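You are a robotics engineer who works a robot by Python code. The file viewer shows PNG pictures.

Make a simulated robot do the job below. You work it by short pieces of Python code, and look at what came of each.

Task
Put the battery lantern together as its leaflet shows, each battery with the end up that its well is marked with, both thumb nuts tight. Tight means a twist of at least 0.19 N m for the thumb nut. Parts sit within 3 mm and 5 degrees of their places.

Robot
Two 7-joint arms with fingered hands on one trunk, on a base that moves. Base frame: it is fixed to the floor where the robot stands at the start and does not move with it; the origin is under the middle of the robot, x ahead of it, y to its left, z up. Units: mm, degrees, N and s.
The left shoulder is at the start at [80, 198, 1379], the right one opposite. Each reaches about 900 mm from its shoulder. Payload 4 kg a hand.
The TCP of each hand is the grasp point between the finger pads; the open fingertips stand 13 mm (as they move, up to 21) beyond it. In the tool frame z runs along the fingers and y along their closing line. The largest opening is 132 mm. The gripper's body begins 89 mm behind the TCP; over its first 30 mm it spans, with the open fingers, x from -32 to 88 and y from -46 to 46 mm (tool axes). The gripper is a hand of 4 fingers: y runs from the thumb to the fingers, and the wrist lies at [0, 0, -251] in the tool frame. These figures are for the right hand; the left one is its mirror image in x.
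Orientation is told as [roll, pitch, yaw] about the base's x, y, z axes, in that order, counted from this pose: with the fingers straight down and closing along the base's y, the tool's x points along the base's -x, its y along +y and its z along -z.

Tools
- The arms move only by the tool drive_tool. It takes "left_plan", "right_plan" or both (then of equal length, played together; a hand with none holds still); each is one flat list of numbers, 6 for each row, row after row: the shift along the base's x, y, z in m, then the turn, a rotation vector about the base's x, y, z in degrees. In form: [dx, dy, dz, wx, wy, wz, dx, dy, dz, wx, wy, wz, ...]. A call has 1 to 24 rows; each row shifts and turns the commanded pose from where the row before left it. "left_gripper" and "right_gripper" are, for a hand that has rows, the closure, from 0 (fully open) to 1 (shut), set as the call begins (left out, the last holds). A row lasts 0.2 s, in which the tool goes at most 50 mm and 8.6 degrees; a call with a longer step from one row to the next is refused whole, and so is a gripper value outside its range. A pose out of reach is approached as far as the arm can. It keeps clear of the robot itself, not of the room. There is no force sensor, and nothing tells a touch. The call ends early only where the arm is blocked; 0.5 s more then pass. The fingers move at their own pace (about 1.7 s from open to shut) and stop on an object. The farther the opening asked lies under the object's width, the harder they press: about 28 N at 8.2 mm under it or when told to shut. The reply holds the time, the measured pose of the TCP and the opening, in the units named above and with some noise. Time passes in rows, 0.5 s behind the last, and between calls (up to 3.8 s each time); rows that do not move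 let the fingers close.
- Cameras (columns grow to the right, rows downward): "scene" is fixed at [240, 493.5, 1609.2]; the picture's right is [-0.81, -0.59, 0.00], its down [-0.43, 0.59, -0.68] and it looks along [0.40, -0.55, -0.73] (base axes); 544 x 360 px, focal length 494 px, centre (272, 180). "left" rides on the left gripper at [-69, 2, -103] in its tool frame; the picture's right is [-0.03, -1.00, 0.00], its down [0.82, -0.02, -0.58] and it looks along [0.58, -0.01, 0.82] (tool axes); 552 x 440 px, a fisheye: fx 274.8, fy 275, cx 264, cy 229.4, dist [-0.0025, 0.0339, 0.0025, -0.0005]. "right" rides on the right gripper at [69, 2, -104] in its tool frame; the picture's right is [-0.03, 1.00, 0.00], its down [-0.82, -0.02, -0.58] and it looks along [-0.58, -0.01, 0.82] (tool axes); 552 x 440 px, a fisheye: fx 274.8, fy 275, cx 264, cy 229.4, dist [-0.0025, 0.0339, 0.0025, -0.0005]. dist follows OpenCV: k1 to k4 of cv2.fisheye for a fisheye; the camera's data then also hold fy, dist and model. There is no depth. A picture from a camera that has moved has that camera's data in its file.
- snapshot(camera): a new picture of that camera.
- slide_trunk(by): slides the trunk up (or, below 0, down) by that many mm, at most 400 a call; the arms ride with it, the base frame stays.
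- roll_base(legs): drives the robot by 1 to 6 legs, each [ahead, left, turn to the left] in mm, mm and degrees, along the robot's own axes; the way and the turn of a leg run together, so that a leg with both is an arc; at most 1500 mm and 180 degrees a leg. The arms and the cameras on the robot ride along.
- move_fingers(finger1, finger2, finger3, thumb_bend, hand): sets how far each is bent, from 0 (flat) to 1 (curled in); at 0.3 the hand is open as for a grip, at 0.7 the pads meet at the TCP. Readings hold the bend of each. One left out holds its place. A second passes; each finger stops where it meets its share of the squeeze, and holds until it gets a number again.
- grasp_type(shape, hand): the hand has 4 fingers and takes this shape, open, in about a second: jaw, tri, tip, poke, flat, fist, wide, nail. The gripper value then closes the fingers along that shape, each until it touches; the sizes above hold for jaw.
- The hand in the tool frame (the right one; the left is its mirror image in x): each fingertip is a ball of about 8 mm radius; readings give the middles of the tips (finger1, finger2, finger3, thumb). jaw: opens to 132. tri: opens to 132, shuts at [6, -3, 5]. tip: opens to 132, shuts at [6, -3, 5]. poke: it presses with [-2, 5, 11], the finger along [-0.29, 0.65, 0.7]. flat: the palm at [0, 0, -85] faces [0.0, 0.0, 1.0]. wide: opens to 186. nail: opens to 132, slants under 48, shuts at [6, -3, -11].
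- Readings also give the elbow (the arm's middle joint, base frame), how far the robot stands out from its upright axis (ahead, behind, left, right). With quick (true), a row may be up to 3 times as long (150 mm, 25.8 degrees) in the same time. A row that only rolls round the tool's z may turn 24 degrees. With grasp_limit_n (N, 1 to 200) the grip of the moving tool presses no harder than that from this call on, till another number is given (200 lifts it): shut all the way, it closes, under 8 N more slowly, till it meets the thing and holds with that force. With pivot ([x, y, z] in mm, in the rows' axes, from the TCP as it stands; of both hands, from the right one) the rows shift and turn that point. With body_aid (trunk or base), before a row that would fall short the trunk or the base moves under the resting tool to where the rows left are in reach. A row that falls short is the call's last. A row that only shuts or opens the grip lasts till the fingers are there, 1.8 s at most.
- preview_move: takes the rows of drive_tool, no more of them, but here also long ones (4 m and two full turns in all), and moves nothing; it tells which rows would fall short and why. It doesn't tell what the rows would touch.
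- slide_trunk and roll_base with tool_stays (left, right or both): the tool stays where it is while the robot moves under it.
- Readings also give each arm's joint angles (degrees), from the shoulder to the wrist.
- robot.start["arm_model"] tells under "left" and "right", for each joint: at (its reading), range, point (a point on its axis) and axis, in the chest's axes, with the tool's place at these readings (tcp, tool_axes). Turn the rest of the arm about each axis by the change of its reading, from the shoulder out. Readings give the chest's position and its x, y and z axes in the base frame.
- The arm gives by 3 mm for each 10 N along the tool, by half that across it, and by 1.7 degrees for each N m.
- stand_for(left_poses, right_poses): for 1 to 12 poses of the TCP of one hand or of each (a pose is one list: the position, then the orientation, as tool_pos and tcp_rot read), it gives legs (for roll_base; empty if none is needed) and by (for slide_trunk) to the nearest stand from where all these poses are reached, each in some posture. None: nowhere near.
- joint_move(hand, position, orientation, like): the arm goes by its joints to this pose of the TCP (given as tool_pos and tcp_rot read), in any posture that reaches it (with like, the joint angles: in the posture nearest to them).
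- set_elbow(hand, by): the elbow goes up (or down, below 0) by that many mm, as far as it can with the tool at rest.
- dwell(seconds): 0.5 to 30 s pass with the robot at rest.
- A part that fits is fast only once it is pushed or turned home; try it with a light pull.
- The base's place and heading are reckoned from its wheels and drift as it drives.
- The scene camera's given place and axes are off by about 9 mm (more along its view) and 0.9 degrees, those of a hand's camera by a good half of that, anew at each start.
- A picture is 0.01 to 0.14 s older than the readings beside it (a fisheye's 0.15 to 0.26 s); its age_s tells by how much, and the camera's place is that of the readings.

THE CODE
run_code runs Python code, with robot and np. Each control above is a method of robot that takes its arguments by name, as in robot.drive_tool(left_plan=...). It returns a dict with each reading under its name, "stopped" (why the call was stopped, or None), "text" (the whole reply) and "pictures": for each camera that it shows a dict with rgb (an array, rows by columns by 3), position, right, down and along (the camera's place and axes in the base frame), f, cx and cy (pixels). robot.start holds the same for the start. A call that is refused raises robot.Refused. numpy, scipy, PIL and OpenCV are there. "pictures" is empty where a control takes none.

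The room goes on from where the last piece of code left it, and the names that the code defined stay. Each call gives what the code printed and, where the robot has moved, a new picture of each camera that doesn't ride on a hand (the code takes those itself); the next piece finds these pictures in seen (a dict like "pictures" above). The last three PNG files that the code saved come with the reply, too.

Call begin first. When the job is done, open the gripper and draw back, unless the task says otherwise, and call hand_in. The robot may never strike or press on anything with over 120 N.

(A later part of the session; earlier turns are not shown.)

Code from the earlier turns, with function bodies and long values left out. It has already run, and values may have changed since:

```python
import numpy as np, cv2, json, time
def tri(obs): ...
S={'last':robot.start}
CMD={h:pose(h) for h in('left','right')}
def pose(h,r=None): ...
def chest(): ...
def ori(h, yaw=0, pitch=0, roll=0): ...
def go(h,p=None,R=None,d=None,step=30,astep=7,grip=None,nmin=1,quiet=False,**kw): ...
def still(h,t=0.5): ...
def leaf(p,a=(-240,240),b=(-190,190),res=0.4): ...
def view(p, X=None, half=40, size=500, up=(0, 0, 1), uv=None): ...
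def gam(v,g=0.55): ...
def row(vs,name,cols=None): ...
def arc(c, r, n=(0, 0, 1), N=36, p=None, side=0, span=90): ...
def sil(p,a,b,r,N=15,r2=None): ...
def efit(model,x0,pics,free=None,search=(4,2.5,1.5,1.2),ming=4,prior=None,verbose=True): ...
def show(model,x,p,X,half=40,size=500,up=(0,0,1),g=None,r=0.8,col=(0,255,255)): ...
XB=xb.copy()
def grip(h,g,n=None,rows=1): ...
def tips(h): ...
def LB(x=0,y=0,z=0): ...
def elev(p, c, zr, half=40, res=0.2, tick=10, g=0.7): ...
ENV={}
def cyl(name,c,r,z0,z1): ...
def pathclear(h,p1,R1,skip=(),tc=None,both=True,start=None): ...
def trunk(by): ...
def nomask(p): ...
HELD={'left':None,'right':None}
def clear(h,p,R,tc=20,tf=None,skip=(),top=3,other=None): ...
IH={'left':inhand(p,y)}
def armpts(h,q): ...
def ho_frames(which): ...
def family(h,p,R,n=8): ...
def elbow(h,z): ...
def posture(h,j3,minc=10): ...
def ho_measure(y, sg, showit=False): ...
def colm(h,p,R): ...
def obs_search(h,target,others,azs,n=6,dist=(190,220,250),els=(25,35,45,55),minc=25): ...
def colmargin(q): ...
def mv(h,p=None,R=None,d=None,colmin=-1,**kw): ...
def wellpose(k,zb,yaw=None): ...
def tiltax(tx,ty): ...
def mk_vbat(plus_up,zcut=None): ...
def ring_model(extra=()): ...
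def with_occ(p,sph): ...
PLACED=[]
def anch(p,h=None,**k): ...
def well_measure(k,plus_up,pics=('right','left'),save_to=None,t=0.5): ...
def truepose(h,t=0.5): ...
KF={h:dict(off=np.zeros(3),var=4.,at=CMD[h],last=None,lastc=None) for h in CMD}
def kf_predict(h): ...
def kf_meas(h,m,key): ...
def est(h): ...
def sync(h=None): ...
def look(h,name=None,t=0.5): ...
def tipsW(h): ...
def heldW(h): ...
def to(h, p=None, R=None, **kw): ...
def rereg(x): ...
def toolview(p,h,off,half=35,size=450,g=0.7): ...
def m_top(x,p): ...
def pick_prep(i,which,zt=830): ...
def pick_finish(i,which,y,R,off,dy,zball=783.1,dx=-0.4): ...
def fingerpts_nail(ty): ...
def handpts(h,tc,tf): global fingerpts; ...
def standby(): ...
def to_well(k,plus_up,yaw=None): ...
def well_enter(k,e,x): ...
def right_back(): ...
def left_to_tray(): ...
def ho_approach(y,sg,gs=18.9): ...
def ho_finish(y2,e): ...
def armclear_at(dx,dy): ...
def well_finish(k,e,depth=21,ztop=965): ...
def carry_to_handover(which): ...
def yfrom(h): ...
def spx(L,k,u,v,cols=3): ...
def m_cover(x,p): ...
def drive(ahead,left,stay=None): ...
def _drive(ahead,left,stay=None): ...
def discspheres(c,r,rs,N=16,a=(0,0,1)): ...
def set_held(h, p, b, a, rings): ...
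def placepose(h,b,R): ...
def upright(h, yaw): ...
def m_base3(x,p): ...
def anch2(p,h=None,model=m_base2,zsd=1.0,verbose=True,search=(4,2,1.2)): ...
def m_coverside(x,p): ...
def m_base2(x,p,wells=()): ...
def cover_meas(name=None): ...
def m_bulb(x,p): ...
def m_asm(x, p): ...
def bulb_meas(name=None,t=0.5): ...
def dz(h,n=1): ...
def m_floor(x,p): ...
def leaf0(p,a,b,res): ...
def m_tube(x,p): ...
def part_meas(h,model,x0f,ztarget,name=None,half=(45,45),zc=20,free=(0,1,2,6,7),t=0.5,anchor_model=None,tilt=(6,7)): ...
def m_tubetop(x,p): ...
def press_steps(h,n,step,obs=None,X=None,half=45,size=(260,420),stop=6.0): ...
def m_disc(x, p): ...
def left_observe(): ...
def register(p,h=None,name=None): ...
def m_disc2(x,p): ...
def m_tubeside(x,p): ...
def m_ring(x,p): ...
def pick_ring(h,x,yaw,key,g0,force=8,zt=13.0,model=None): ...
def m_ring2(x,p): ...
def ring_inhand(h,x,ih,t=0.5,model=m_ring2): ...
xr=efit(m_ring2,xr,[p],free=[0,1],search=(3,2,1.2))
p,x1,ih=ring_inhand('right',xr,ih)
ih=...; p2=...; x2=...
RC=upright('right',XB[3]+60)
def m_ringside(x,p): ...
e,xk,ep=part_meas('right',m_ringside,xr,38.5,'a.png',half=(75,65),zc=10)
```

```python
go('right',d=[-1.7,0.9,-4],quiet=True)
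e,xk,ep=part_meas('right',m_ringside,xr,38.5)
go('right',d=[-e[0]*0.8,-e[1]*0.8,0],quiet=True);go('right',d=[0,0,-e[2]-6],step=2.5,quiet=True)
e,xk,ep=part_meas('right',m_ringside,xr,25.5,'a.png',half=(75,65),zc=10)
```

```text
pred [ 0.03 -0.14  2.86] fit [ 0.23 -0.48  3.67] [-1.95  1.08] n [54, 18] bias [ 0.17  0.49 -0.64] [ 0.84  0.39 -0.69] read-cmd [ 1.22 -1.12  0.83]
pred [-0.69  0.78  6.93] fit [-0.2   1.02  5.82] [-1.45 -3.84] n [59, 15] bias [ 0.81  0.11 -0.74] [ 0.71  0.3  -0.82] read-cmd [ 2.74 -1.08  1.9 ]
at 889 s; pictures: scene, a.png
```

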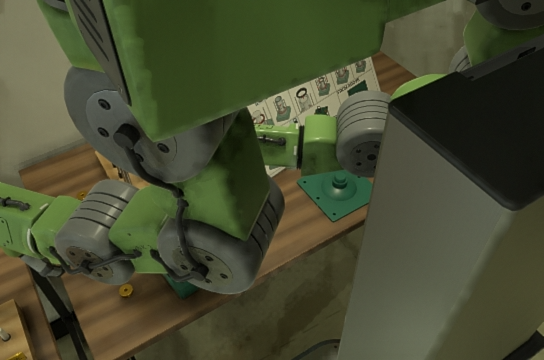

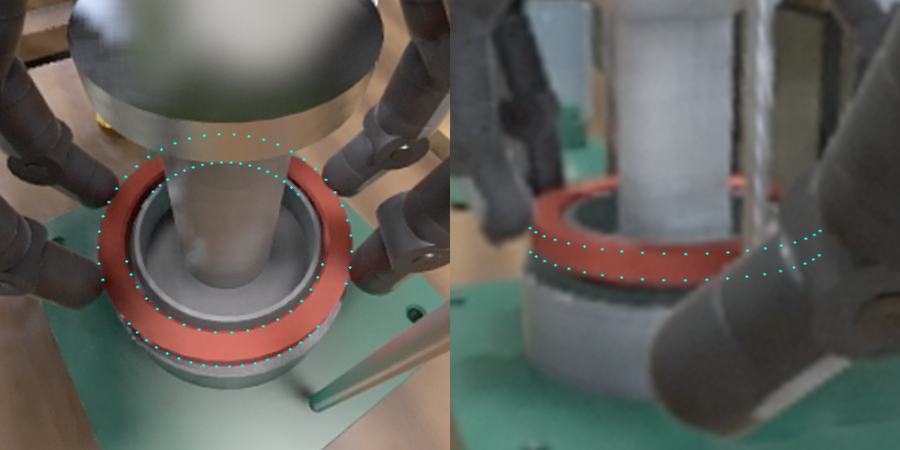

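```python
go('right',d=[0,0,-7.8],step=2.5,quiet=True);still('right');print(pose('right')[0]-CMD['right'][0])
grip('right',0.33);HELD['right']=None
mv('right',d=[0,0,25],step=10,minc=1,quiet=True)
mv('left',[628,590,835],[-92,32],quiet=True)
qr=anch2(look('right'),None,m_base2);ql=anch2(look('left',t=0),None,m_base2,zsd=2)
xk=efit(m_ringside,np.r_[LB(0,0,25.5),xr[3:6],0,0],[qr,ql],free=[0,1,2,6,7],search=(3,2,1.2),prior={6:(0,2),7:(0,2)});print(xk[:3]-LB())
row([show(m_ringside,xk,qr,LB(0,0,35),70,450,g=0.7),show(None,xk,ql,LB(0,0,35),65,450,g=0.7)],'a.png')
```

```text
[ 2.26 -0.41  3.2 ]
right bias [ 0.65  0.51 -0.21] n 69 med 0.38
left bias [ 0.63 -1.88 -1.85] n 53 med 0.21
fit [585.59 393.89 821.49  42.61  33.91   6.86  -0.18  -3.92] | sd [0.07 0.08 0.2  0.26 0.37] | med [0.27, 0.34] n [55, 28]
[-0.21  0.39 24.99]
at 898 s; pictures: scene, a.png
```

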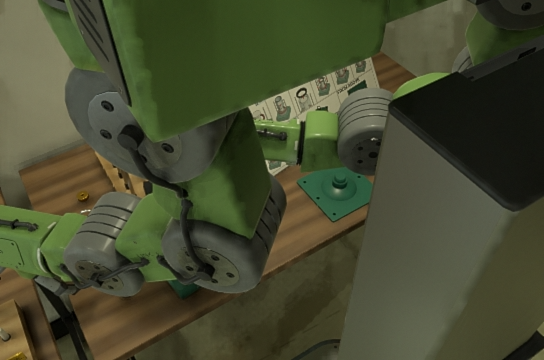

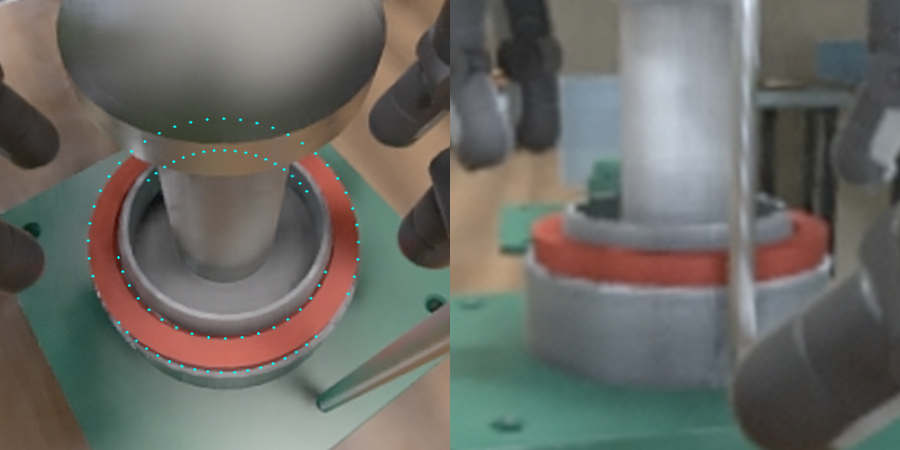

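```python
cyl('L_rring',LB(),42.6,XB[2]+25,XB[2]+32.5);PLACED.append(discspheres(LB(0,0,29),43.5,5,30))
def go_right_side(dx=-85,dy=-232):
    mv('left',[690,640,930],[-92,20],quiet=True);mv('left',[725,720,1010],[-95,0],quiet=True)
    mv('right',[*CMD['right'][0][:2],990],minc=2,quiet=True);mv('right',[640,170,995],[0,0],quiet=True)
    drive(dx,dy)
go_right_side()
grip('right',0)
mv('right',[555,-150,930],[0,0],quiet=True);p1=look('right')
mv('right',[570,-90,930],[-60,0],quiet=True);p2=look('right')
row([gam(view(q,[555,-155,810],70,550),0.8) for q in(p1,p2)],'a.png')
```

```text
chest [ 161.56   11.7  1363.5 ] []
at 914 s; pictures: scene, a.png
```

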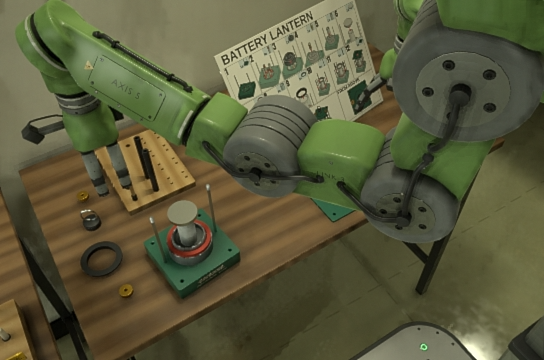

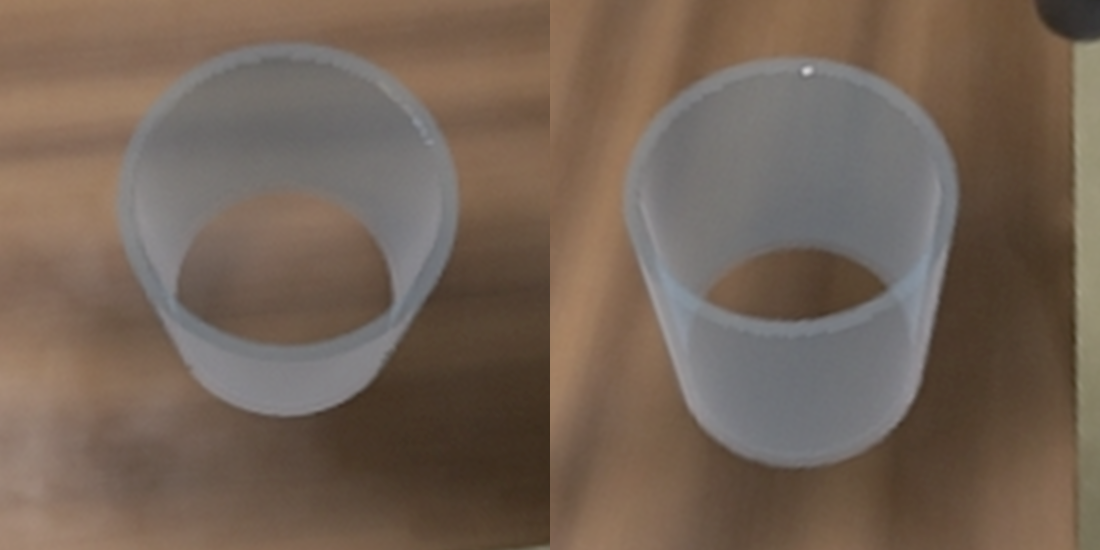

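```python
v1=view(p1,[555,-155,810],70,550);v2=view(p2,[555,-155,810],70,550)
c0,e_=tri([(v1,288,200),(v2,241,196)]);print(c0,e_)
def m_glass(x,p):
    b=np.array(x[:3]);ro,ri,H=x[3:6];a=tiltax(x[6],x[7]);d=p['position']-b;hh=d@a;d=np.linalg.norm(d-a*hh)
    L=sil(p,b+a*4,b+a*(H-4),ro,12)+[arc(b,ro,a,16,p,1,np.degrees(np.arccos(min(ro/d,0.9)))-5)]
    if p['cam']==S['holder']: L+=[arc(b+a*H,ro,a,24,p,-1,95),arc(b+a*H,ri,a,14,p,1,40),arc(b,ri,a,14,p,-1,35)]
    return L
xg=efit(m_glass,[c0[0],c0[1],760,37,33.5,c0[2]-760,0,0],[p1,p2],free=[0,1,5],search=(6,4,2));xg=efit(m_glass,xg,[p1,p2],free=[0,1,3,4,5],search=(2,1.2))
row([show(m_glass,xg,q,xg[:3]+[0,0,45],70,450,g=0.8) for q in(p1,p2)],'a.png')
```

```text
[ 563.54 -158.82  838.95] [0.26415512321956947, 0.26415512321969226]
fit [ 562.59 -158.2   760.     37.     33.5    85.5     0.      0.  ] | sd [0.06 0.08 0.19] | med [0.38, 0.53] n [92, 91]
fit [ 563.09 -158.36  760.     37.72   33.83   84.09    0.      0.  ] | sd [0.06 0.09 0.06 0.08 0.19] | med [0.24, 0.25] n [89, 92]
at 914 s; pictures: a.png
```

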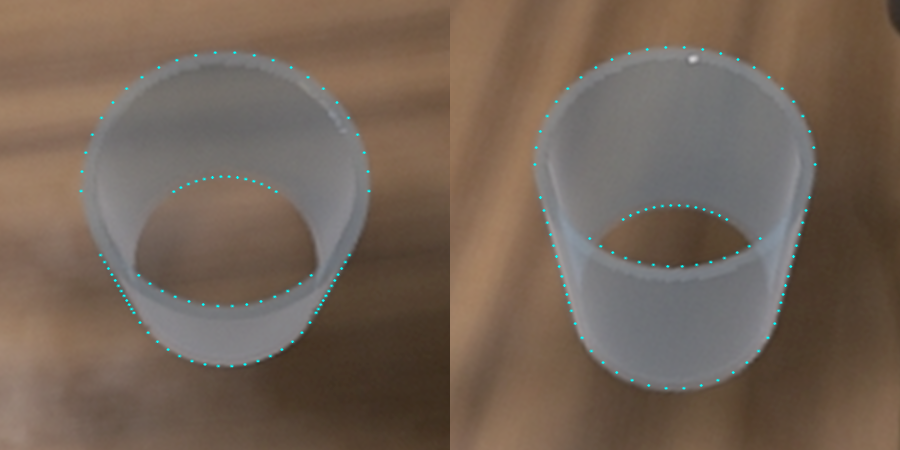

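```python
cyl('glass',xg[:2],37.7,760,845)
mv('right',[560,-155,925],[0,0],quiet=True);grip('right',0.3)
to('right',[xg[0],xg[1],868],[0,0],skip=['glass'],quiet=True)
p=look('right');xg1=efit(m_glass,xg,[p],free=[0,1],search=(3,2,1.2))
to('right',[xg1[0],xg1[1],835],[0,0],skip=['glass'],step=10)
p=look('right');xg1=efit(m_glass,xg1,[p],free=[0,1],search=(3,2,1.2));t,Rt=p['tcp'];ih=Rt.T@(xg1[:3]-t);print('in tool',ih)
d=xg1[:2]-t[:2]
if np.hypot(*d)>0.6: go('right',d=[*d,0],quiet=True)
grip('right',1,8);still('right');print(tips('right').tolist())
go('right',d=[0,0,20],step=5,quiet=True)
p2=look('right');t,Rt=p2['tcp'];xg2=efit(m_glass,np.r_[t+Rt@[0,0,ih[2]],xg[3:]],[nomask(p2)],free=[0,1,6,7],search=(3,1.5,1.2));print('in tool',Rt.T@(xg2[:3]-t))
row([show(m_glass,xg1,p,xg1[:3]+[0,0,55],75,450,g=0.8),show(m_glass,xg2,p2,xg2[:3]+[0,0,55],75,450,g=0.8)],'a.png')
```

```text
fit [ 563.95 -158.21  760.     37.72   33.83   84.09    0.      0.  ] | sd [0.05 0.06] | med [0.23] n [91]
right pos [ 564.81 -158.01  836.9 ] ypr [-0.01 -0.1  -0.2 ] err [ 0.61 -1.52  0.57] open 91.7 q [-4, -35, 65, 62, 36, -112, -48] t 920.4
fit [ 563.93 -157.9   760.     37.72   33.83   84.09    0.      0.  ] | sd [0.04 0.07] | med [0.26] n [73]
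in tool [ 0.65  0.38 75.7 ]
[[18.2, 37.7, 5.3], [-17.2, 37.7, 4.3], [-18.6, -37.8, 4.7], [17.8, -38.8, 4.9]]
fit [ 563.84 -157.98  780.07   37.72   33.83   84.09    0.03   -0.04] | sd [0.11 0.12 0.07 0.12] | med [0.23] n [68]
in tool [ 0.01 -0.55 75.7 ]
at 926 s; pictures: scene, a.png
```

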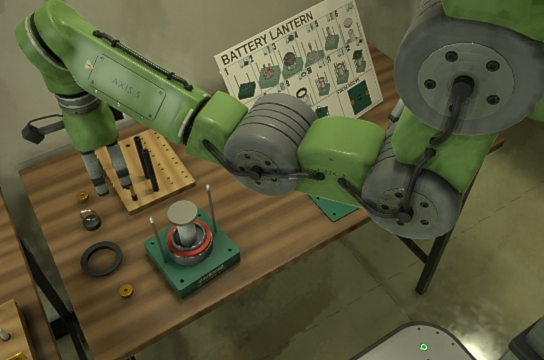

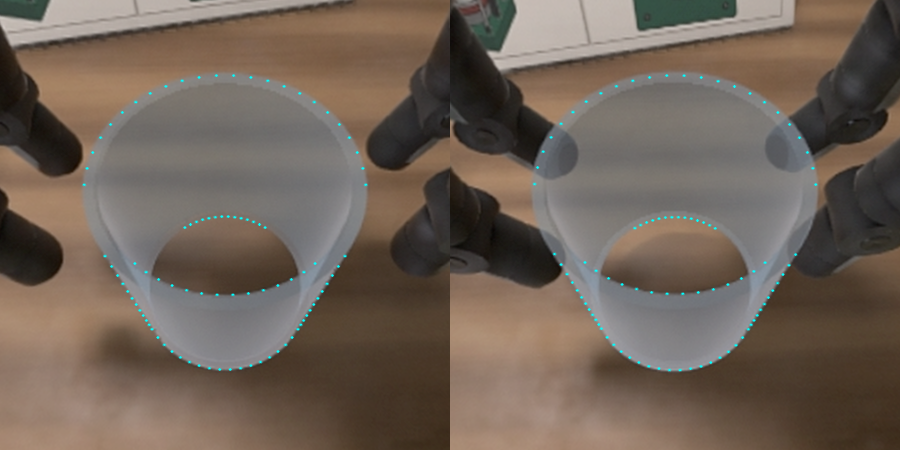

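```python
del ENV['glass']
set_held('right',p2,xg2[:3],tiltax(*xg2[6:8]),[(z,37.8,2.2) for z in(2,20,40,60,82)])
mv('right',[590,-120,985],[0,0],step=25,quiet=True);trunk(1400-chest()[0][2])
drive(85,238)
mv('left',[690,640,950],[-92,20],quiet=True);mv('left',[632,595,850],[-92,32],quiet=True)
RC=upright('right',XB[3]+60)
mv('right',[660,300,1030],RC,step=25)
mv('right',[640,385,1030],RC,step=25)
register(look('right'),'right','b.png')
to('right',placepose('right',LB(0,0,128),RC),RC,step=20)
e,xk,ep=part_meas('right',m_glass,xg,111,'a.png',half=(100,70),zc=30)
```

```text
chest [ 160.68   10.92 1399.4 ]
chest [ 242.23  249.69 1398.3 ] []
right pos [ 660.13  301.41 1031.4 ] ypr [66.79  0.1  -0.3 ] err [0.13 1.41 1.4 ] open 61.4 q [-36, -15, 82, 47, 62, -150, -57] t 937.2
right pos [ 641.29  385.69 1030.7 ] ypr [66.69  0.1  -0.4 ] err [1.29 0.69 0.7 ] open 61.4 q [-45, -3, 76, 37, 56, -143, -53] t 938.5
seen [584.82 394.86 796.5    7.14] score 93
right pos [ 584.36  393.15 1000.6 ] ypr [67.17  0.1  -0.3 ] err [ 1.06 -0.12  1.95] open 61.4 q [-52, -13, 78, 44, 52, -139, -51] t 940.3
pred [ 1.3   0.51 17.29] fit [ 1.41 -0.19 18.87] [-0.32  0.26] n [83, 34] bias [-1.43 -1.91 -0.3 ] [-1.71 -1.14 -1.19] read-cmd [ 1.5  -0.16  1.75]
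at 941 s; pictures: scene, b.png, a.png
```

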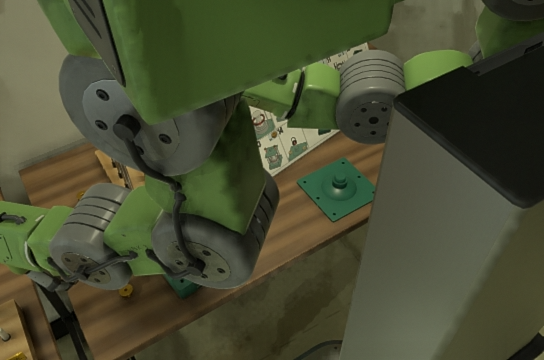

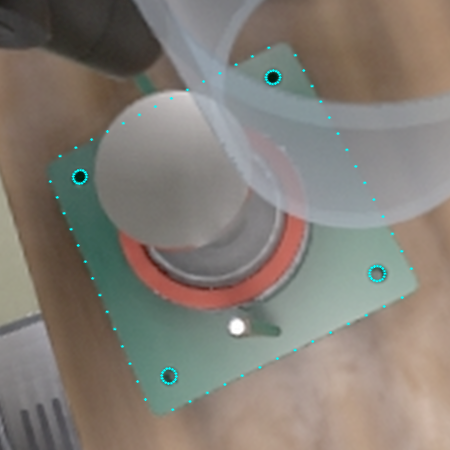

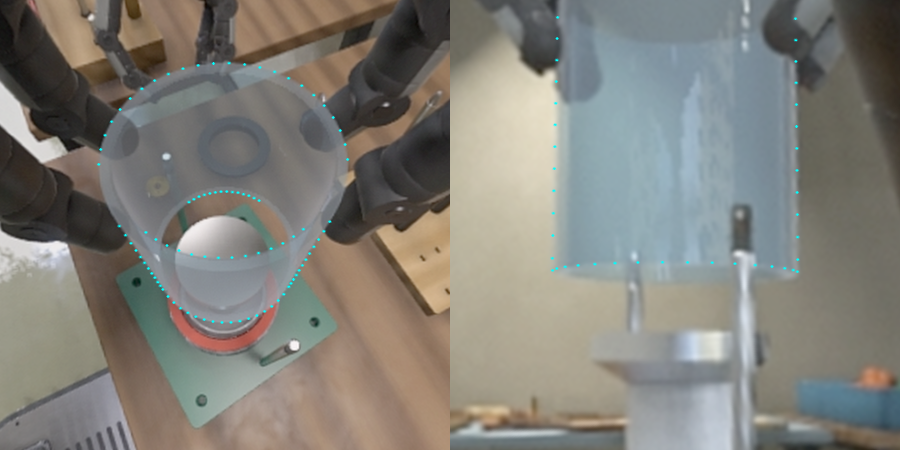

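```python
import inspect
print(S['holder'],xg)
e,xk,ep=part_meas('right',m_glass,xg,111,'a.png',half=(60,60))
for k,v in ENV.items(): print(k,v[0],np.round(v[1]),*[np.round(a,1) if np.ndim(a)<2 else '' for a in v[2:]])
```

```text
right [ 563.09 -158.36  760.     37.72   33.83   84.09    0.      0.  ]
pred [ 1.11  0.43 17.57] fit [ 1.36 -0.35 19.17] [-0.44  0.28] n [82, 32] bias [-1.24 -1.83 -0.58] [-1.5  -0.59 -1.22] read-cmd [ 1.59 -0.12  1.75]
table b [760. 115. 745.]  [275. 520.  15.]
wall b [1090.  100. 1000.]  [  50. 2000. 1000.]
leaflet b [790. -29. 893.]  [212. 152.   3.]
leafprop b [830. -10. 762.]  [ 90. 212.   2.]
tray b [862. 386. 768.]  [109.   81.    7.5]
base b [586. 394. 778.]  [70. 70. 18.]
tieL c [579. 451.] 3 790 940.5
tieR c [593. 336.] 3 790 940.5
rod0 c [780. 440.] 4.5 773 909
rod1 c [820. 441.] 4.5 773 909
rod2 c [859. 442.] 4.5 773 909
rod3 c [898. 443.] 4.5 773 909
slv0 c [780. 391.] 6.5 773 899
slv1 c [826. 392.] 6.5 773 899
hanger c [775. 543.] 18 760 810
nut2 c [853. 536.] 12 760 774
nut1 c [580. 535.] 12 760 774
bring c [675. 555.] 41 760 770
plate b [560.  28. 763.]  [70. 70.  3.]
plateknob c [560.  28.] 20 760 815
nrod c [647. 921.] 15 760 1011.8
ntable b [ 760. 1150.  775.]  [275. 500.  45.]
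L_cover c [586. 394.] 44.3 790 821.5
L_collar c [586. 394.] 32.5 790 835.0
L_post c [586. 394.] 12 790 840.0
L_bulb c [586. 394.] 9.2 830 883
L_tube c [586. 394.] 16.4 820 891.5
L_disc c [586. 394.] 27.3 892.5 907.0
L_rring c [586. 394.] 42.6 821.5 829.0
at 941 s; pictures: scene, a.png
```

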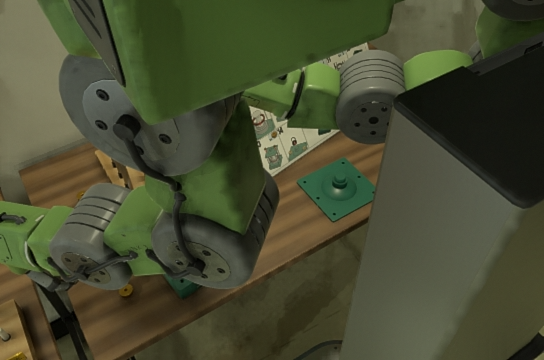

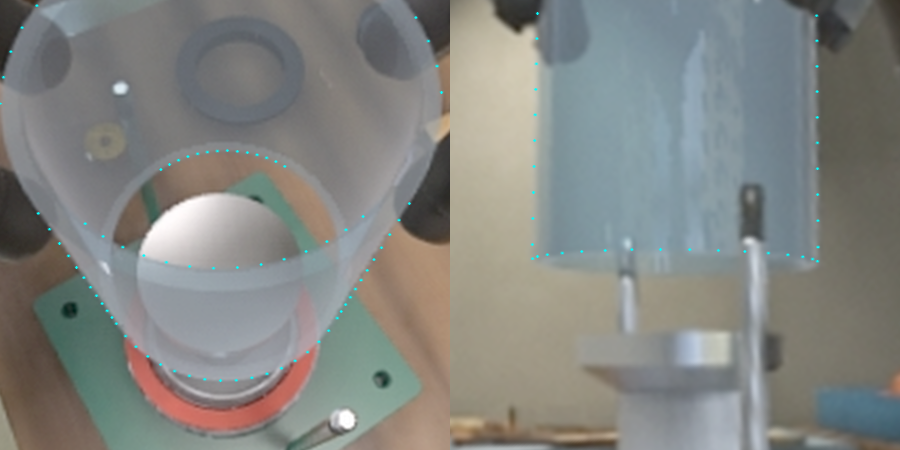

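```python
print(pathclear('right',CMD['right'][0]+[-1.3,0,-87],CMD['right'][1],both=False) if False else '')
p1=CMD['right'][0]+[-1.3,0.0,-97]
print(clear('right',p1,CMD['right'][1],tc=np.abs(tips('right')[:,1]).mean(),skip=['held'],top=4))
mv('right',d=[-1.3,0,-12],step=6,minc=1)
e,xk,ep=part_meas('right',m_glass,xg,111)
mv('right',d=[-e[0]*0.7,-e[1]*0.7,-40],step=8,minc=1)
e,xk,ep=part_meas('right',m_glass,xg,38.5,'a.png',half=(60,60))
```

```text
[(2.8, 'L_disc', 'farfing'), (14.3, 'L_tube', 'farfing'), (20.0, 'tieR', 'camfing'), (24.0, 'L_bulb', 'farfing')]
  clearance (5.5, 'L_disc', 'held', np.float64(1.0))
right pos [583.12 392.76 989.  ] ypr [67.17 -0.   -0.2 ] err [ 1.11 -0.5   2.35] open 61.4 q [-52, -13, 76, 45, 51, -137, -52] t 942.4
pred [-1.15  0.6   6.26] fit [-0.95 -0.13  7.77] [-0.36  0.26] n [84, 27] bias [-0.77 -2.31 -0.86] [-1.54 -0.85 -1.29] read-cmd [ 1.24 -0.56  2.55]
  clearance (3.0, 'L_disc', 'held', np.float64(0.25))
right pos [584.04 395.06 947.2 ] ypr [66.97 -0.1  -0.2 ] err [1.37 1.71 0.55] open 61.4 q [-52, -12, 69, 46, 46, -129, -57] t 944.6
pred [-1.26  1.01 37.92] fit [-1.39  0.25 39.72] [-0.04  0.23] n [69, 28] bias [-0.26 -1.9  -0.49] [-1.51 -0.48 -1.12] read-cmd [1.31 1.58 0.75]
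at 945 s; pictures: scene, a.png
```

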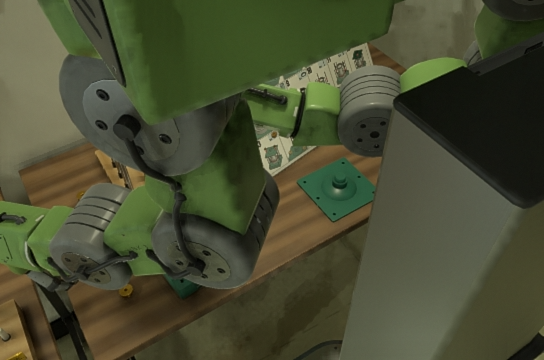

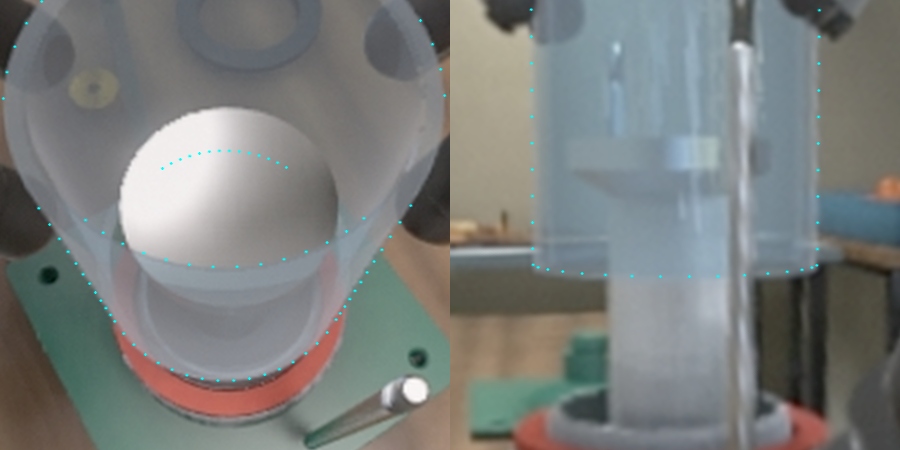

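```python
mv('right',d=[1.2,-0.4,-35],step=7,minc=0.5)
e,xk,ep=part_meas('right',m_glass,xg,38.5,'a.png',half=(55,55))
```

```text
clearance (0.9, 'L_collar', 'held', np.float64(1.0))
right pos [585.11 393.44 913.3 ] ypr [67.07 -0.1  -0.1 ] err [1.24 0.49 1.65] open 61.3 q [-52, -11, 63, 46, 42, -123, -61] t 946.8
pred [0.67 0.33 2.56] fit [ 0.21 -0.41  4.44] [0.31 0.26] n [75, 33] bias [-1.55 -1.63  0.18] [-1.47 -1.02 -1.31] read-cmd [1.14 0.45 1.75]
at 947 s; pictures: scene, a.png
```

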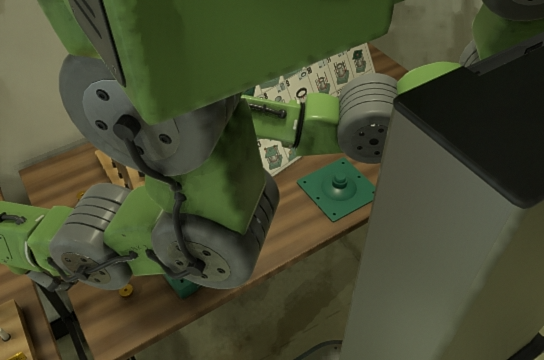

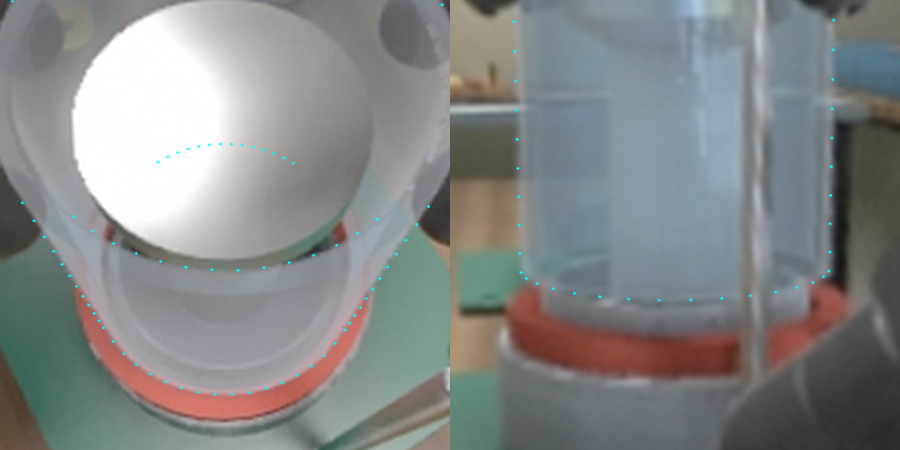

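```python
go('right',d=[-0.2,0.2,-2],step=2,quiet=True)
ims=press_steps('right',6,2.0,X=LB(0,0,38),half=55,size=(400,260),stop=2.0)
row(ims,'b.png',cols=3)
e,xk,ep=part_meas('right',m_glass,xg,32.5,'a.png',half=(55,55))
```

```text
0 cmd z 907.6 give -1.3 tips z [5.3 4.6 4.7 4.9]
1 cmd z 905.6 give 0.6 tips z [5.3 4.6 4.7 4.9]
2 cmd z 903.6 give -1.5 tips z [5.3 4.6 4.7 4.9]
3 cmd z 901.6 give -0.0 tips z [5.3 4.6 4.7 5.1]
4 cmd z 899.6 give 3.4 tips z [5.3 4.6 4.7 4.4]
pred [ 0.11  0.98 -2.1 ] fit [-0.14  0.53  0.19] [-0.07 -0.06] n [74, 21] bias [-0.64 -0.56 -0.39] [-1.26 -1.05 -1.57] read-cmd [0.37 1.91 5.15]
at 956 s; pictures: scene, b.png, a.png
```

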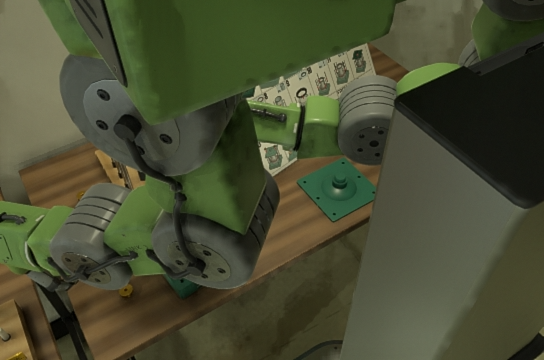

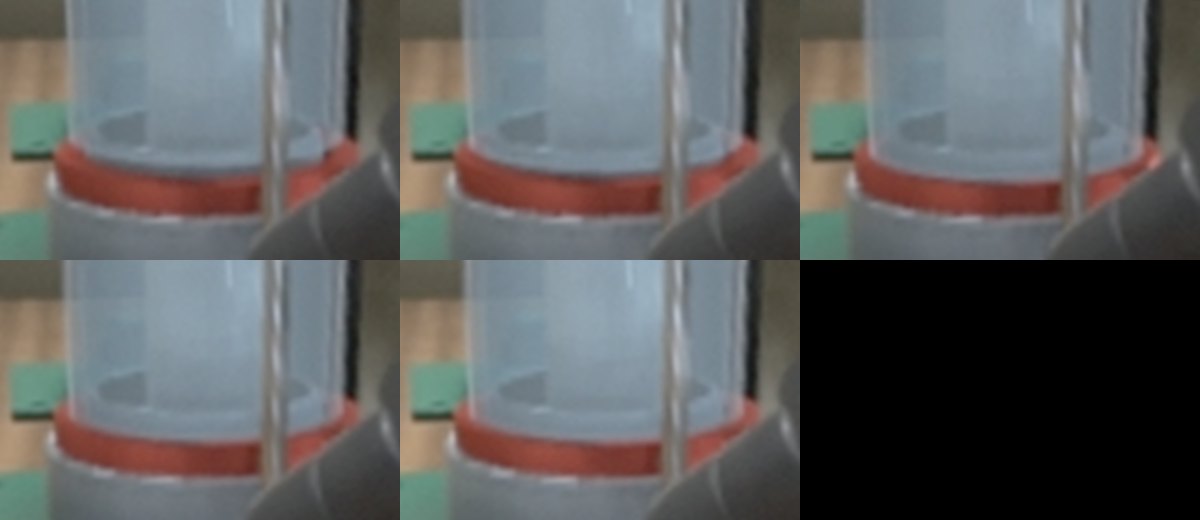

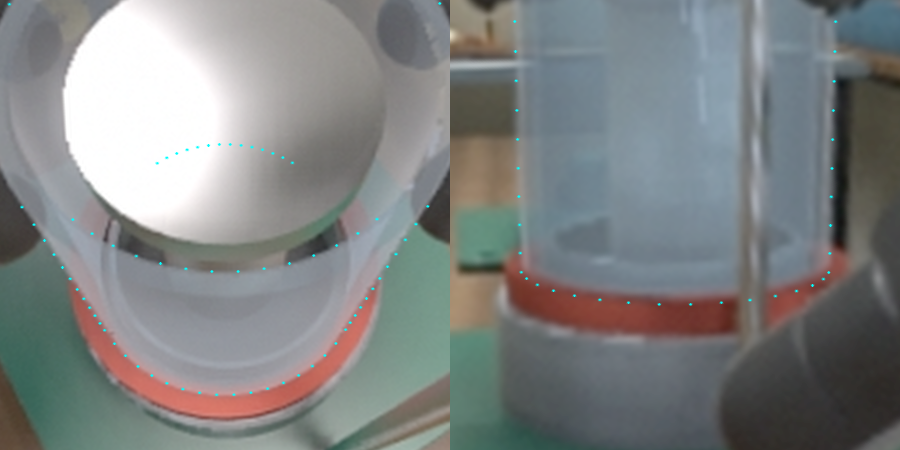

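```python
go('right',d=[0,0,2.5],step=2,quiet=True)
print(clear('right',*CMD['right'],tc=51,skip=['held'],top=4))
grip('right',0.38);still('right');print(tips('right'))
HELD['right']=None
cyl('L_glass',XB,37.9,829,913.5)
mv('right',d=[0,0,60],step=10,skip=['L_glass'],minc=1)
pl=anch2(look('left'),'right');pr=anch2(look('right',t=0),'right')
S['holder']='right'
x0=xg.copy();x0[:3]=LB(0,0,32.5)
xk=efit(m_glass,x0,[pl,pr],free=[0,1,2,5,6,7],search=(3,2,1.2));print(xk[:3]-LB(0,0,32.5))
row([show(m_glass,xk,pl,LB(0,0,70),80,500,g=0.7),show(m_glass,xk,pr,LB(0,0,70),80,500,g=0.7)],'a.png')
```

```text
[(16.5, 'L_disc', 'farfing'), (26.0, 'tieR', 'camfing'), (27.9, 'L_tube', 'farfing'), (30.0, 'tieL', 'farfing')]
[[ 18.   47.4   5.5]
 [-18.3  49.3   5.4]
 [-18.2 -49.1   4.5]
 [ 17.8 -48.8   4.9]]
right pos [585.88 394.49 965.8 ] ypr [66.97  0.1  -0.2 ] err [2.2  1.34 3.65] open 80.8 q [-52, -12, 72, 45, 48, -132, -55] t 961.2
left bias [-1.55 -0.36 -1.12] n 87 med 0.26
right bias [-0.86 -1.05 -1.06] n 95 med 0.32
fit [585.78 393.09 830.7   37.72  33.83  84.71   0.03  -0.05] | sd [0.13 0.11 0.17 0.27 0.12 0.12] | med [0.16, 0.17] n [37, 71]
[-0.02 -0.41  1.7 ]
at 962 s; pictures: scene, a.png
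```

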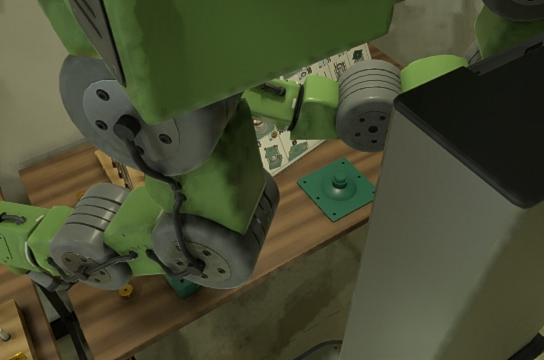

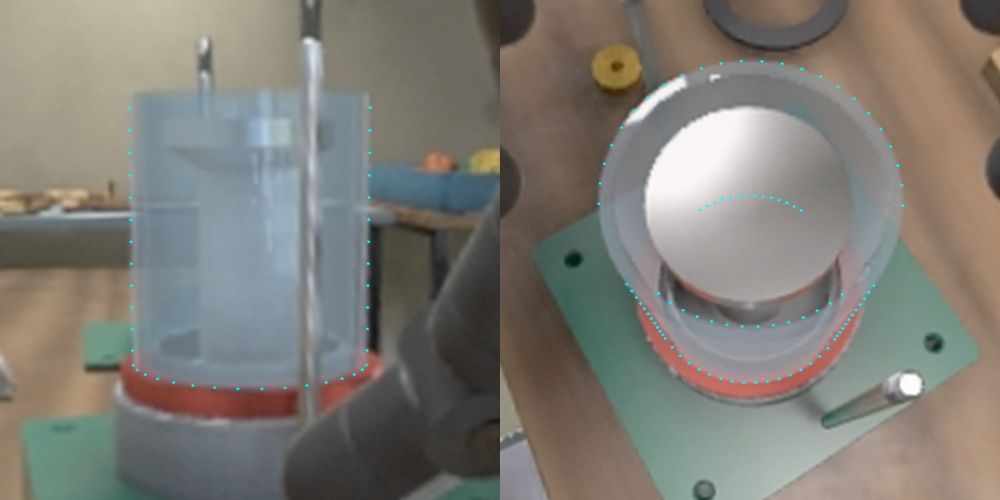

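```python
row([elev(pl,LB(),(810,950),half=60,res=0.2)],'a.png')
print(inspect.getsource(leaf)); 
import os; print([f for f in os.listdir('.') if f.endswith('.png')][:60])
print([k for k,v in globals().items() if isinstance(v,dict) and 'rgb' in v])
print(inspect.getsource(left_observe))
```

```text
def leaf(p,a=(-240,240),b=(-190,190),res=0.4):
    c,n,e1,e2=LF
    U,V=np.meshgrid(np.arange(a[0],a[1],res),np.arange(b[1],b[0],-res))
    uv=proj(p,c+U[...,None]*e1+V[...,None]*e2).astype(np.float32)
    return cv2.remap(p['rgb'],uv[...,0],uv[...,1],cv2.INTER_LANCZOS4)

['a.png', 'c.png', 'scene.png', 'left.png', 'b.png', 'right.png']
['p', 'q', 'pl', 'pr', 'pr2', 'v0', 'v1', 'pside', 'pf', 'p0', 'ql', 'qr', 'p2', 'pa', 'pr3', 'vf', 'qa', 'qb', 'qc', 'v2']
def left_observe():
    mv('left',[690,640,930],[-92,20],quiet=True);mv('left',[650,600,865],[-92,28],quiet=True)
at 962 s; pictures: a.png
```

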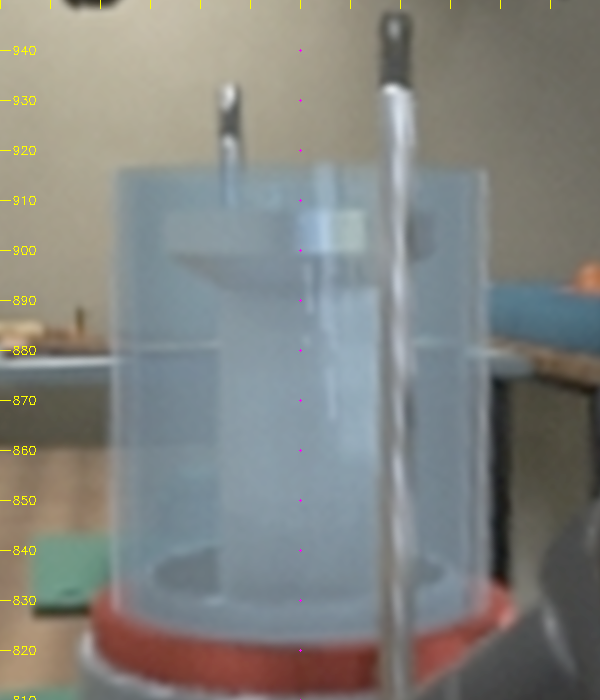

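```python
cyl('L_glass',XB,37.9,829,916)
mv('right',d=[0,0,35],quiet=True)
mv('right',[560,260,990],[65,10],quiet=True)
mv('right',[560,260,900],[65,35])
pr=look('right')
mv('left',[680,630,900],[-88,15],quiet=True)
pl0=look('left')
mv('left',[678,560,860],[-83,0])
pl=look('left')
X=[675,555,765]
row([gam(view(pl0,X,60,450),0.6),gam(view(pl,X,60,450),0.6),gam(view(pr,X,60,450),0.6)],'a.png')
```

```text
right pos [559.55 259.81 902.1 ] ypr [64.97 34.9  -0.2 ] err [-0.45 -0.19  2.1 ] open 80.6 q [-23, -53, 48, 100, 46, -81, -111] t 966.0
left pos [678.57 562.05 861.2 ] ypr [-83.03  -0.3   -0.  ] err [0.57 2.05 1.2 ] open 42.5 q [17, -22, 60, 55, 38, -115, -152] t 969.2
at 970 s; pictures: scene, a.png
```

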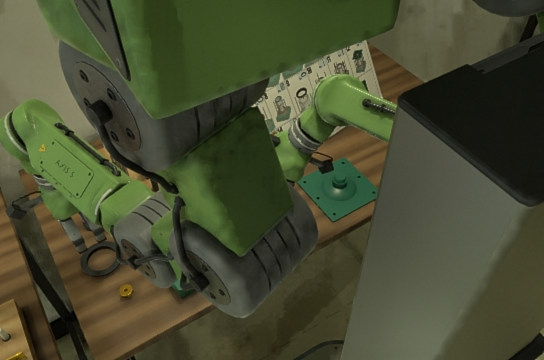

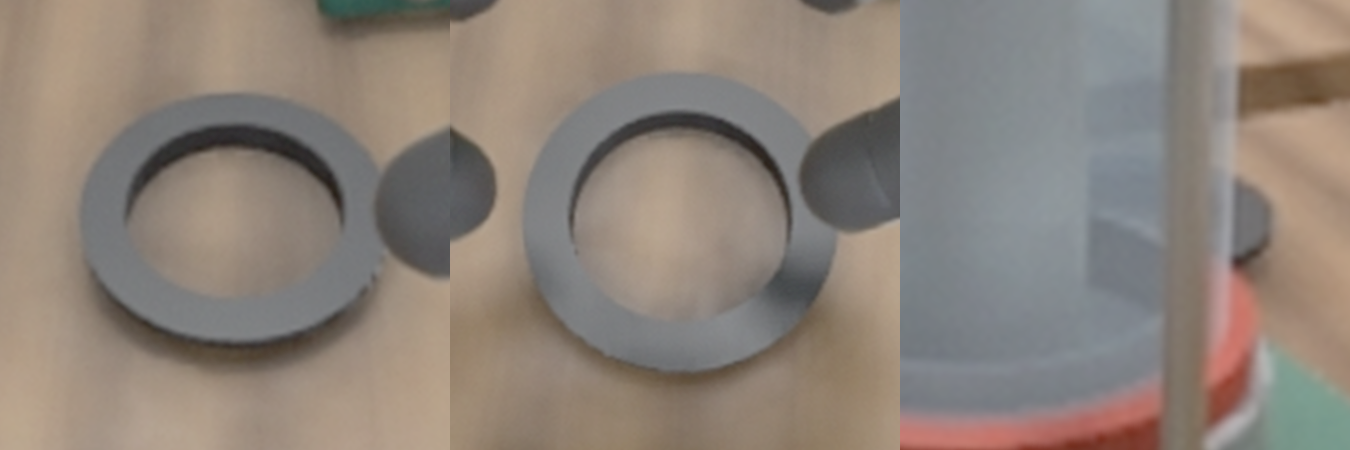

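```python
import itertools
oth=[(*CMD['right'],49,49)]
res=obs_search('left',np.array([675,555,765.]),oth,azs=range(-150,31,20),n=10,dist=(170,200,230),els=(15,20,25,30),minc=15)
```

```text
([648.0, 639.0, 861.0], [-70, 49], 230, 30, np.float64(19.1), np.float64(-0.0), (16.4, 'ntable', 'camfing'), (50.8, 'nrod', 'arm'))
at 970 s; pictures: none, as the robot has not moved
```

```python
def m_bring(x,p):
    # x: bottom centre, ro, ri, H, tilts, flange thickness
    b=np.array(x[:3]);ro,ri,H=x[3:6];a=tiltax(x[6],x[7]);tf=x[8]
    return [arc(b+a*H,ro,a,30,p,-1,110),arc(b+a*H,ri,a,24,p,1,80),arc(b+a*H,ri,a,14,p,-1,55),arc(b,ri,a,14,p,-1,45),arc(b+a*(H-tf),ro,a,14,p,1,45)]
v0=view(pl0,X,60,450);v1=view(pl,X,60,450)
c,r=tri([(v0,234,212),(v1,230,217)]);print(c,r)
x0=np.array([c[0],c[1],760,41,29,8,0,0,4.])
xb=efit(m_bring,x0,[pl0,pl],free=[0,1,2,3,4,5,8],search=(5,3,2,1.2),prior={2:(760,1)})
row([show(m_bring,xb,pl0,xb[:3],55,600,g=0.6),show(m_bring,xb,pl,xb[:3],55,600,g=0.6)],'a.png')
```

```text
[673.06 554.57 770.04] [0.5539733860030915, 0.5539733860032824]
fit [673.59 553.42 761.27  41.07  28.87  10.2    0.     0.    -0.81] | sd [0.07 0.17 0.46 0.13 0.09 0.25 0.53] | med [0.47, 0.13] n [80, 90]
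at 970 s; pictures: a.png
```

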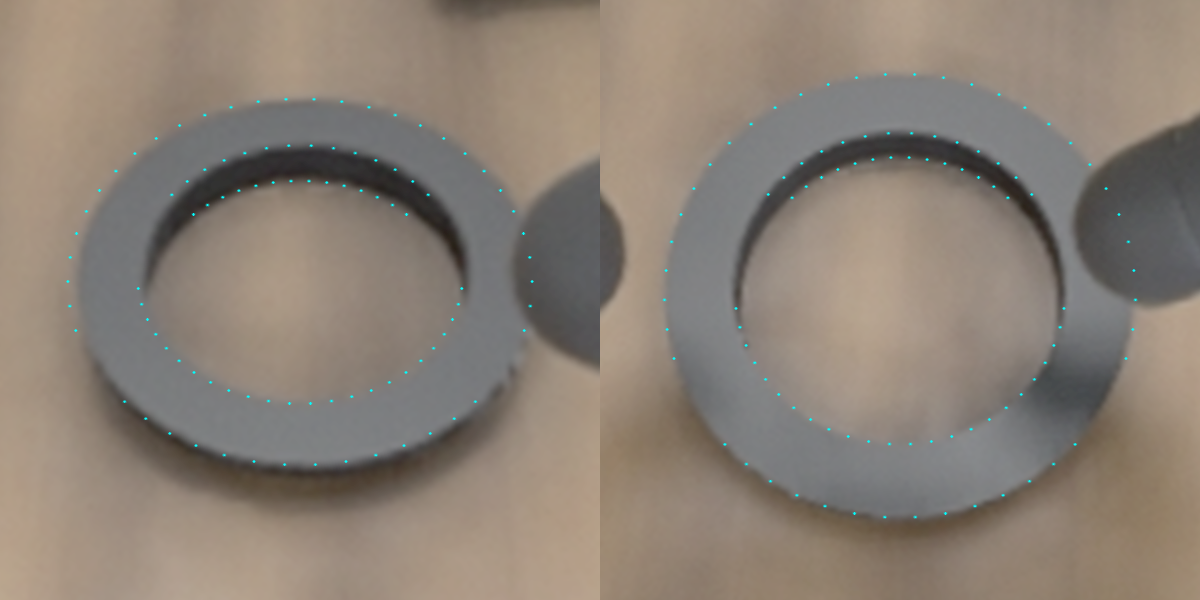

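```python
def m_bring(x,p):
    b=np.array(x[:3]);ro,ri,H=x[3:6];a=tiltax(x[6],x[7]);tf=x[8]
    if p['cam']==S['holder']:
        return [arc(b+a*H,ro,a,34,p,-1,120),arc(b+a*H,ri,a,24,p,1,80),arc(b+a*H,ri,a,14,p,-1,55),arc(b,ri,a,14,p,-1,45)]
    return [arc(b+a*(H-tf),ro,a,20,p,1,70),arc(b+a*H,ro,a,20,p,1,70)]
S['holder']='left'
xb[8]=4
grip('left',0.3)
to('left',[xb[0],xb[1],810],[-83,0],skip=['bring'],step=20,quiet=True)
p1=look('left')
xb=efit(m_bring,xb,[pl,p1],free=[0,1,2,3,4,5],search=(4,2,1.2),prior={2:(760,0.5)})
to('left',[xb[0],xb[1],783],[-83,0],skip=['bring'],step=10,quiet=True,minc=3)
p2=look('left')
xb=efit(m_bring,xb,[p1,p2],free=[0,1,2,3,4,5],search=(4,2,1.2),prior={2:(760,0.5)})
row([show(m_bring,xb,p1,xb[:3],65,600,g=0.6),show(m_bring,xb,p2,xb[:3],65,600,g=0.6)],'a.png')
print(est('left')[0],tips('left'))
```

```text
fit [673.71 553.16 759.8   41.41  29.18  10.51   0.     0.     4.  ] | sd [0.04 0.17 0.43 0.12 0.09 0.16] | med [0.17, 0.12] n [79, 85]
fit [672.82 554.26 762.59  40.49  28.56  10.45   0.     0.     4.  ] | sd [0.07 0.29 0.62 0.22 0.15 0.14] | med [0.56, 0.14] n [81, 86]
[673.13 551.95 783.77] [[-17.7  54.1   4.1]
 [ 17.7  53.9   5.5]
 [ 18.1 -54.6   5.3]
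 [-18.5 -53.8   4.5]]
at 974 s; pictures: scene, a.png
```

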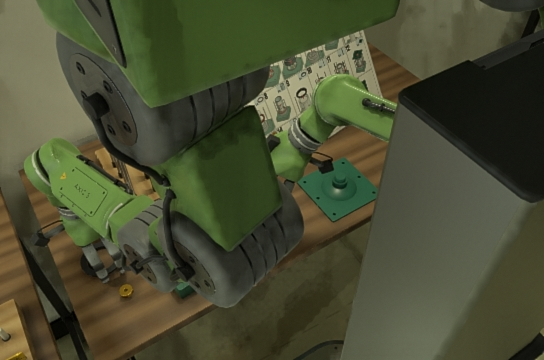

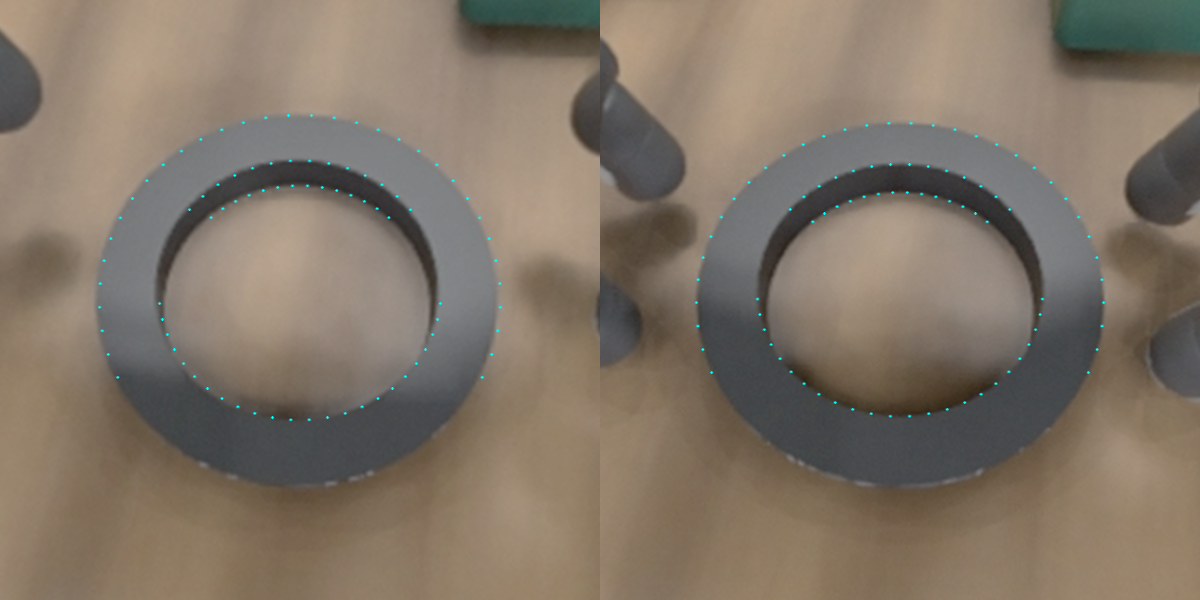

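```python
xb[3:6]=[41.35,29.15,10.5];xb[2]=760
xb=efit(m_bring,xb,[p2],free=[0,1,2],search=(4,2,1.2),prior={2:(760,0.7)})
to('left',[xb[0],xb[1],xb[2]+14.0],[-83,0],skip=['bring','table'],step=4,minc=0)
p=look('left');xb=efit(m_bring,xb,[p],free=[0,1,2],search=(3,2,1.2),prior={2:(xb[2],0.7)});t,Rt=p['tcp'];ih=Rt.T@(xb[:3]-t);print('in tool',ih)
if np.abs(ih[:2]).max()>1.2:
    go('left',d=(Rt@ih)*[1,1,0],step=2,quiet=True)
    p=look('left');xb=efit(m_bring,xb,[p],free=[0,1,2],search=(3,2,1.2),prior={2:(xb[2],0.7)});t,Rt=p['tcp'];ih=Rt.T@(xb[:3]-t);print('in tool',ih)
grip('left',1,2.5);still('left',1);print(tips('left').tolist())
p2,x2,ih=ring_inhand('left',xb,ih,model=m_bring)
go('left',d=[0,0,12],step=4,quiet=True)
p2,x2,ih=ring_inhand('left',xb,ih,model=m_bring)
p2,x2,ih=ring_inhand('left',xb,ih,t=4,model=m_bring)
row([show(m_bring,xb,p,xb[:3],65,500,g=0.6),show(m_bring,x2,p2,x2[:3],65,500,g=0.6)],'a.png')
```

```text
fit [672.95 553.1  760.36  41.35  29.15  10.5    0.     0.     4.  ] | sd [0.04 0.06 0.08] | med [0.13] n [86]
  clearance (10.9, 'hanger', 'farfing', np.float64(0.5))
left pos [672.65 553.06 773.8 ] ypr [-83.23  -0.1   -0.1 ] err [-1.18 -0.45  1.2 ] open 91.9 q [16, -15, 46, 49, 29, -96, -160] t 975.4
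fit [672.9  552.18 760.28  41.35  29.15  10.5    0.     0.     4.  ] | sd [0.04 0.06 0.08] | med [0.13] n [85]
in tool [ 1.03  0.33 13.99]
[[-18.8, 43.6, 4.8], [17.9, 42.3, 4.6], [18.1, -43.9, 4.8], [-19.6, -44.3, 5.4]]
t 978.9 in tool [-0.36 -1.22 13.6 ] [ 0.02 -0.47] n 79 0.14 tips 43.5
t 980.5 in tool [-0.35 -1.36 13.72] [ 0.12 -0.07] n 79 0.15 tips 43.5
t 984.5 in tool [-0.29 -1.4  13.83] [0.13 0.05] n 81 0.16 tips 43.5
at 984 s; pictures: scene, a.png
```

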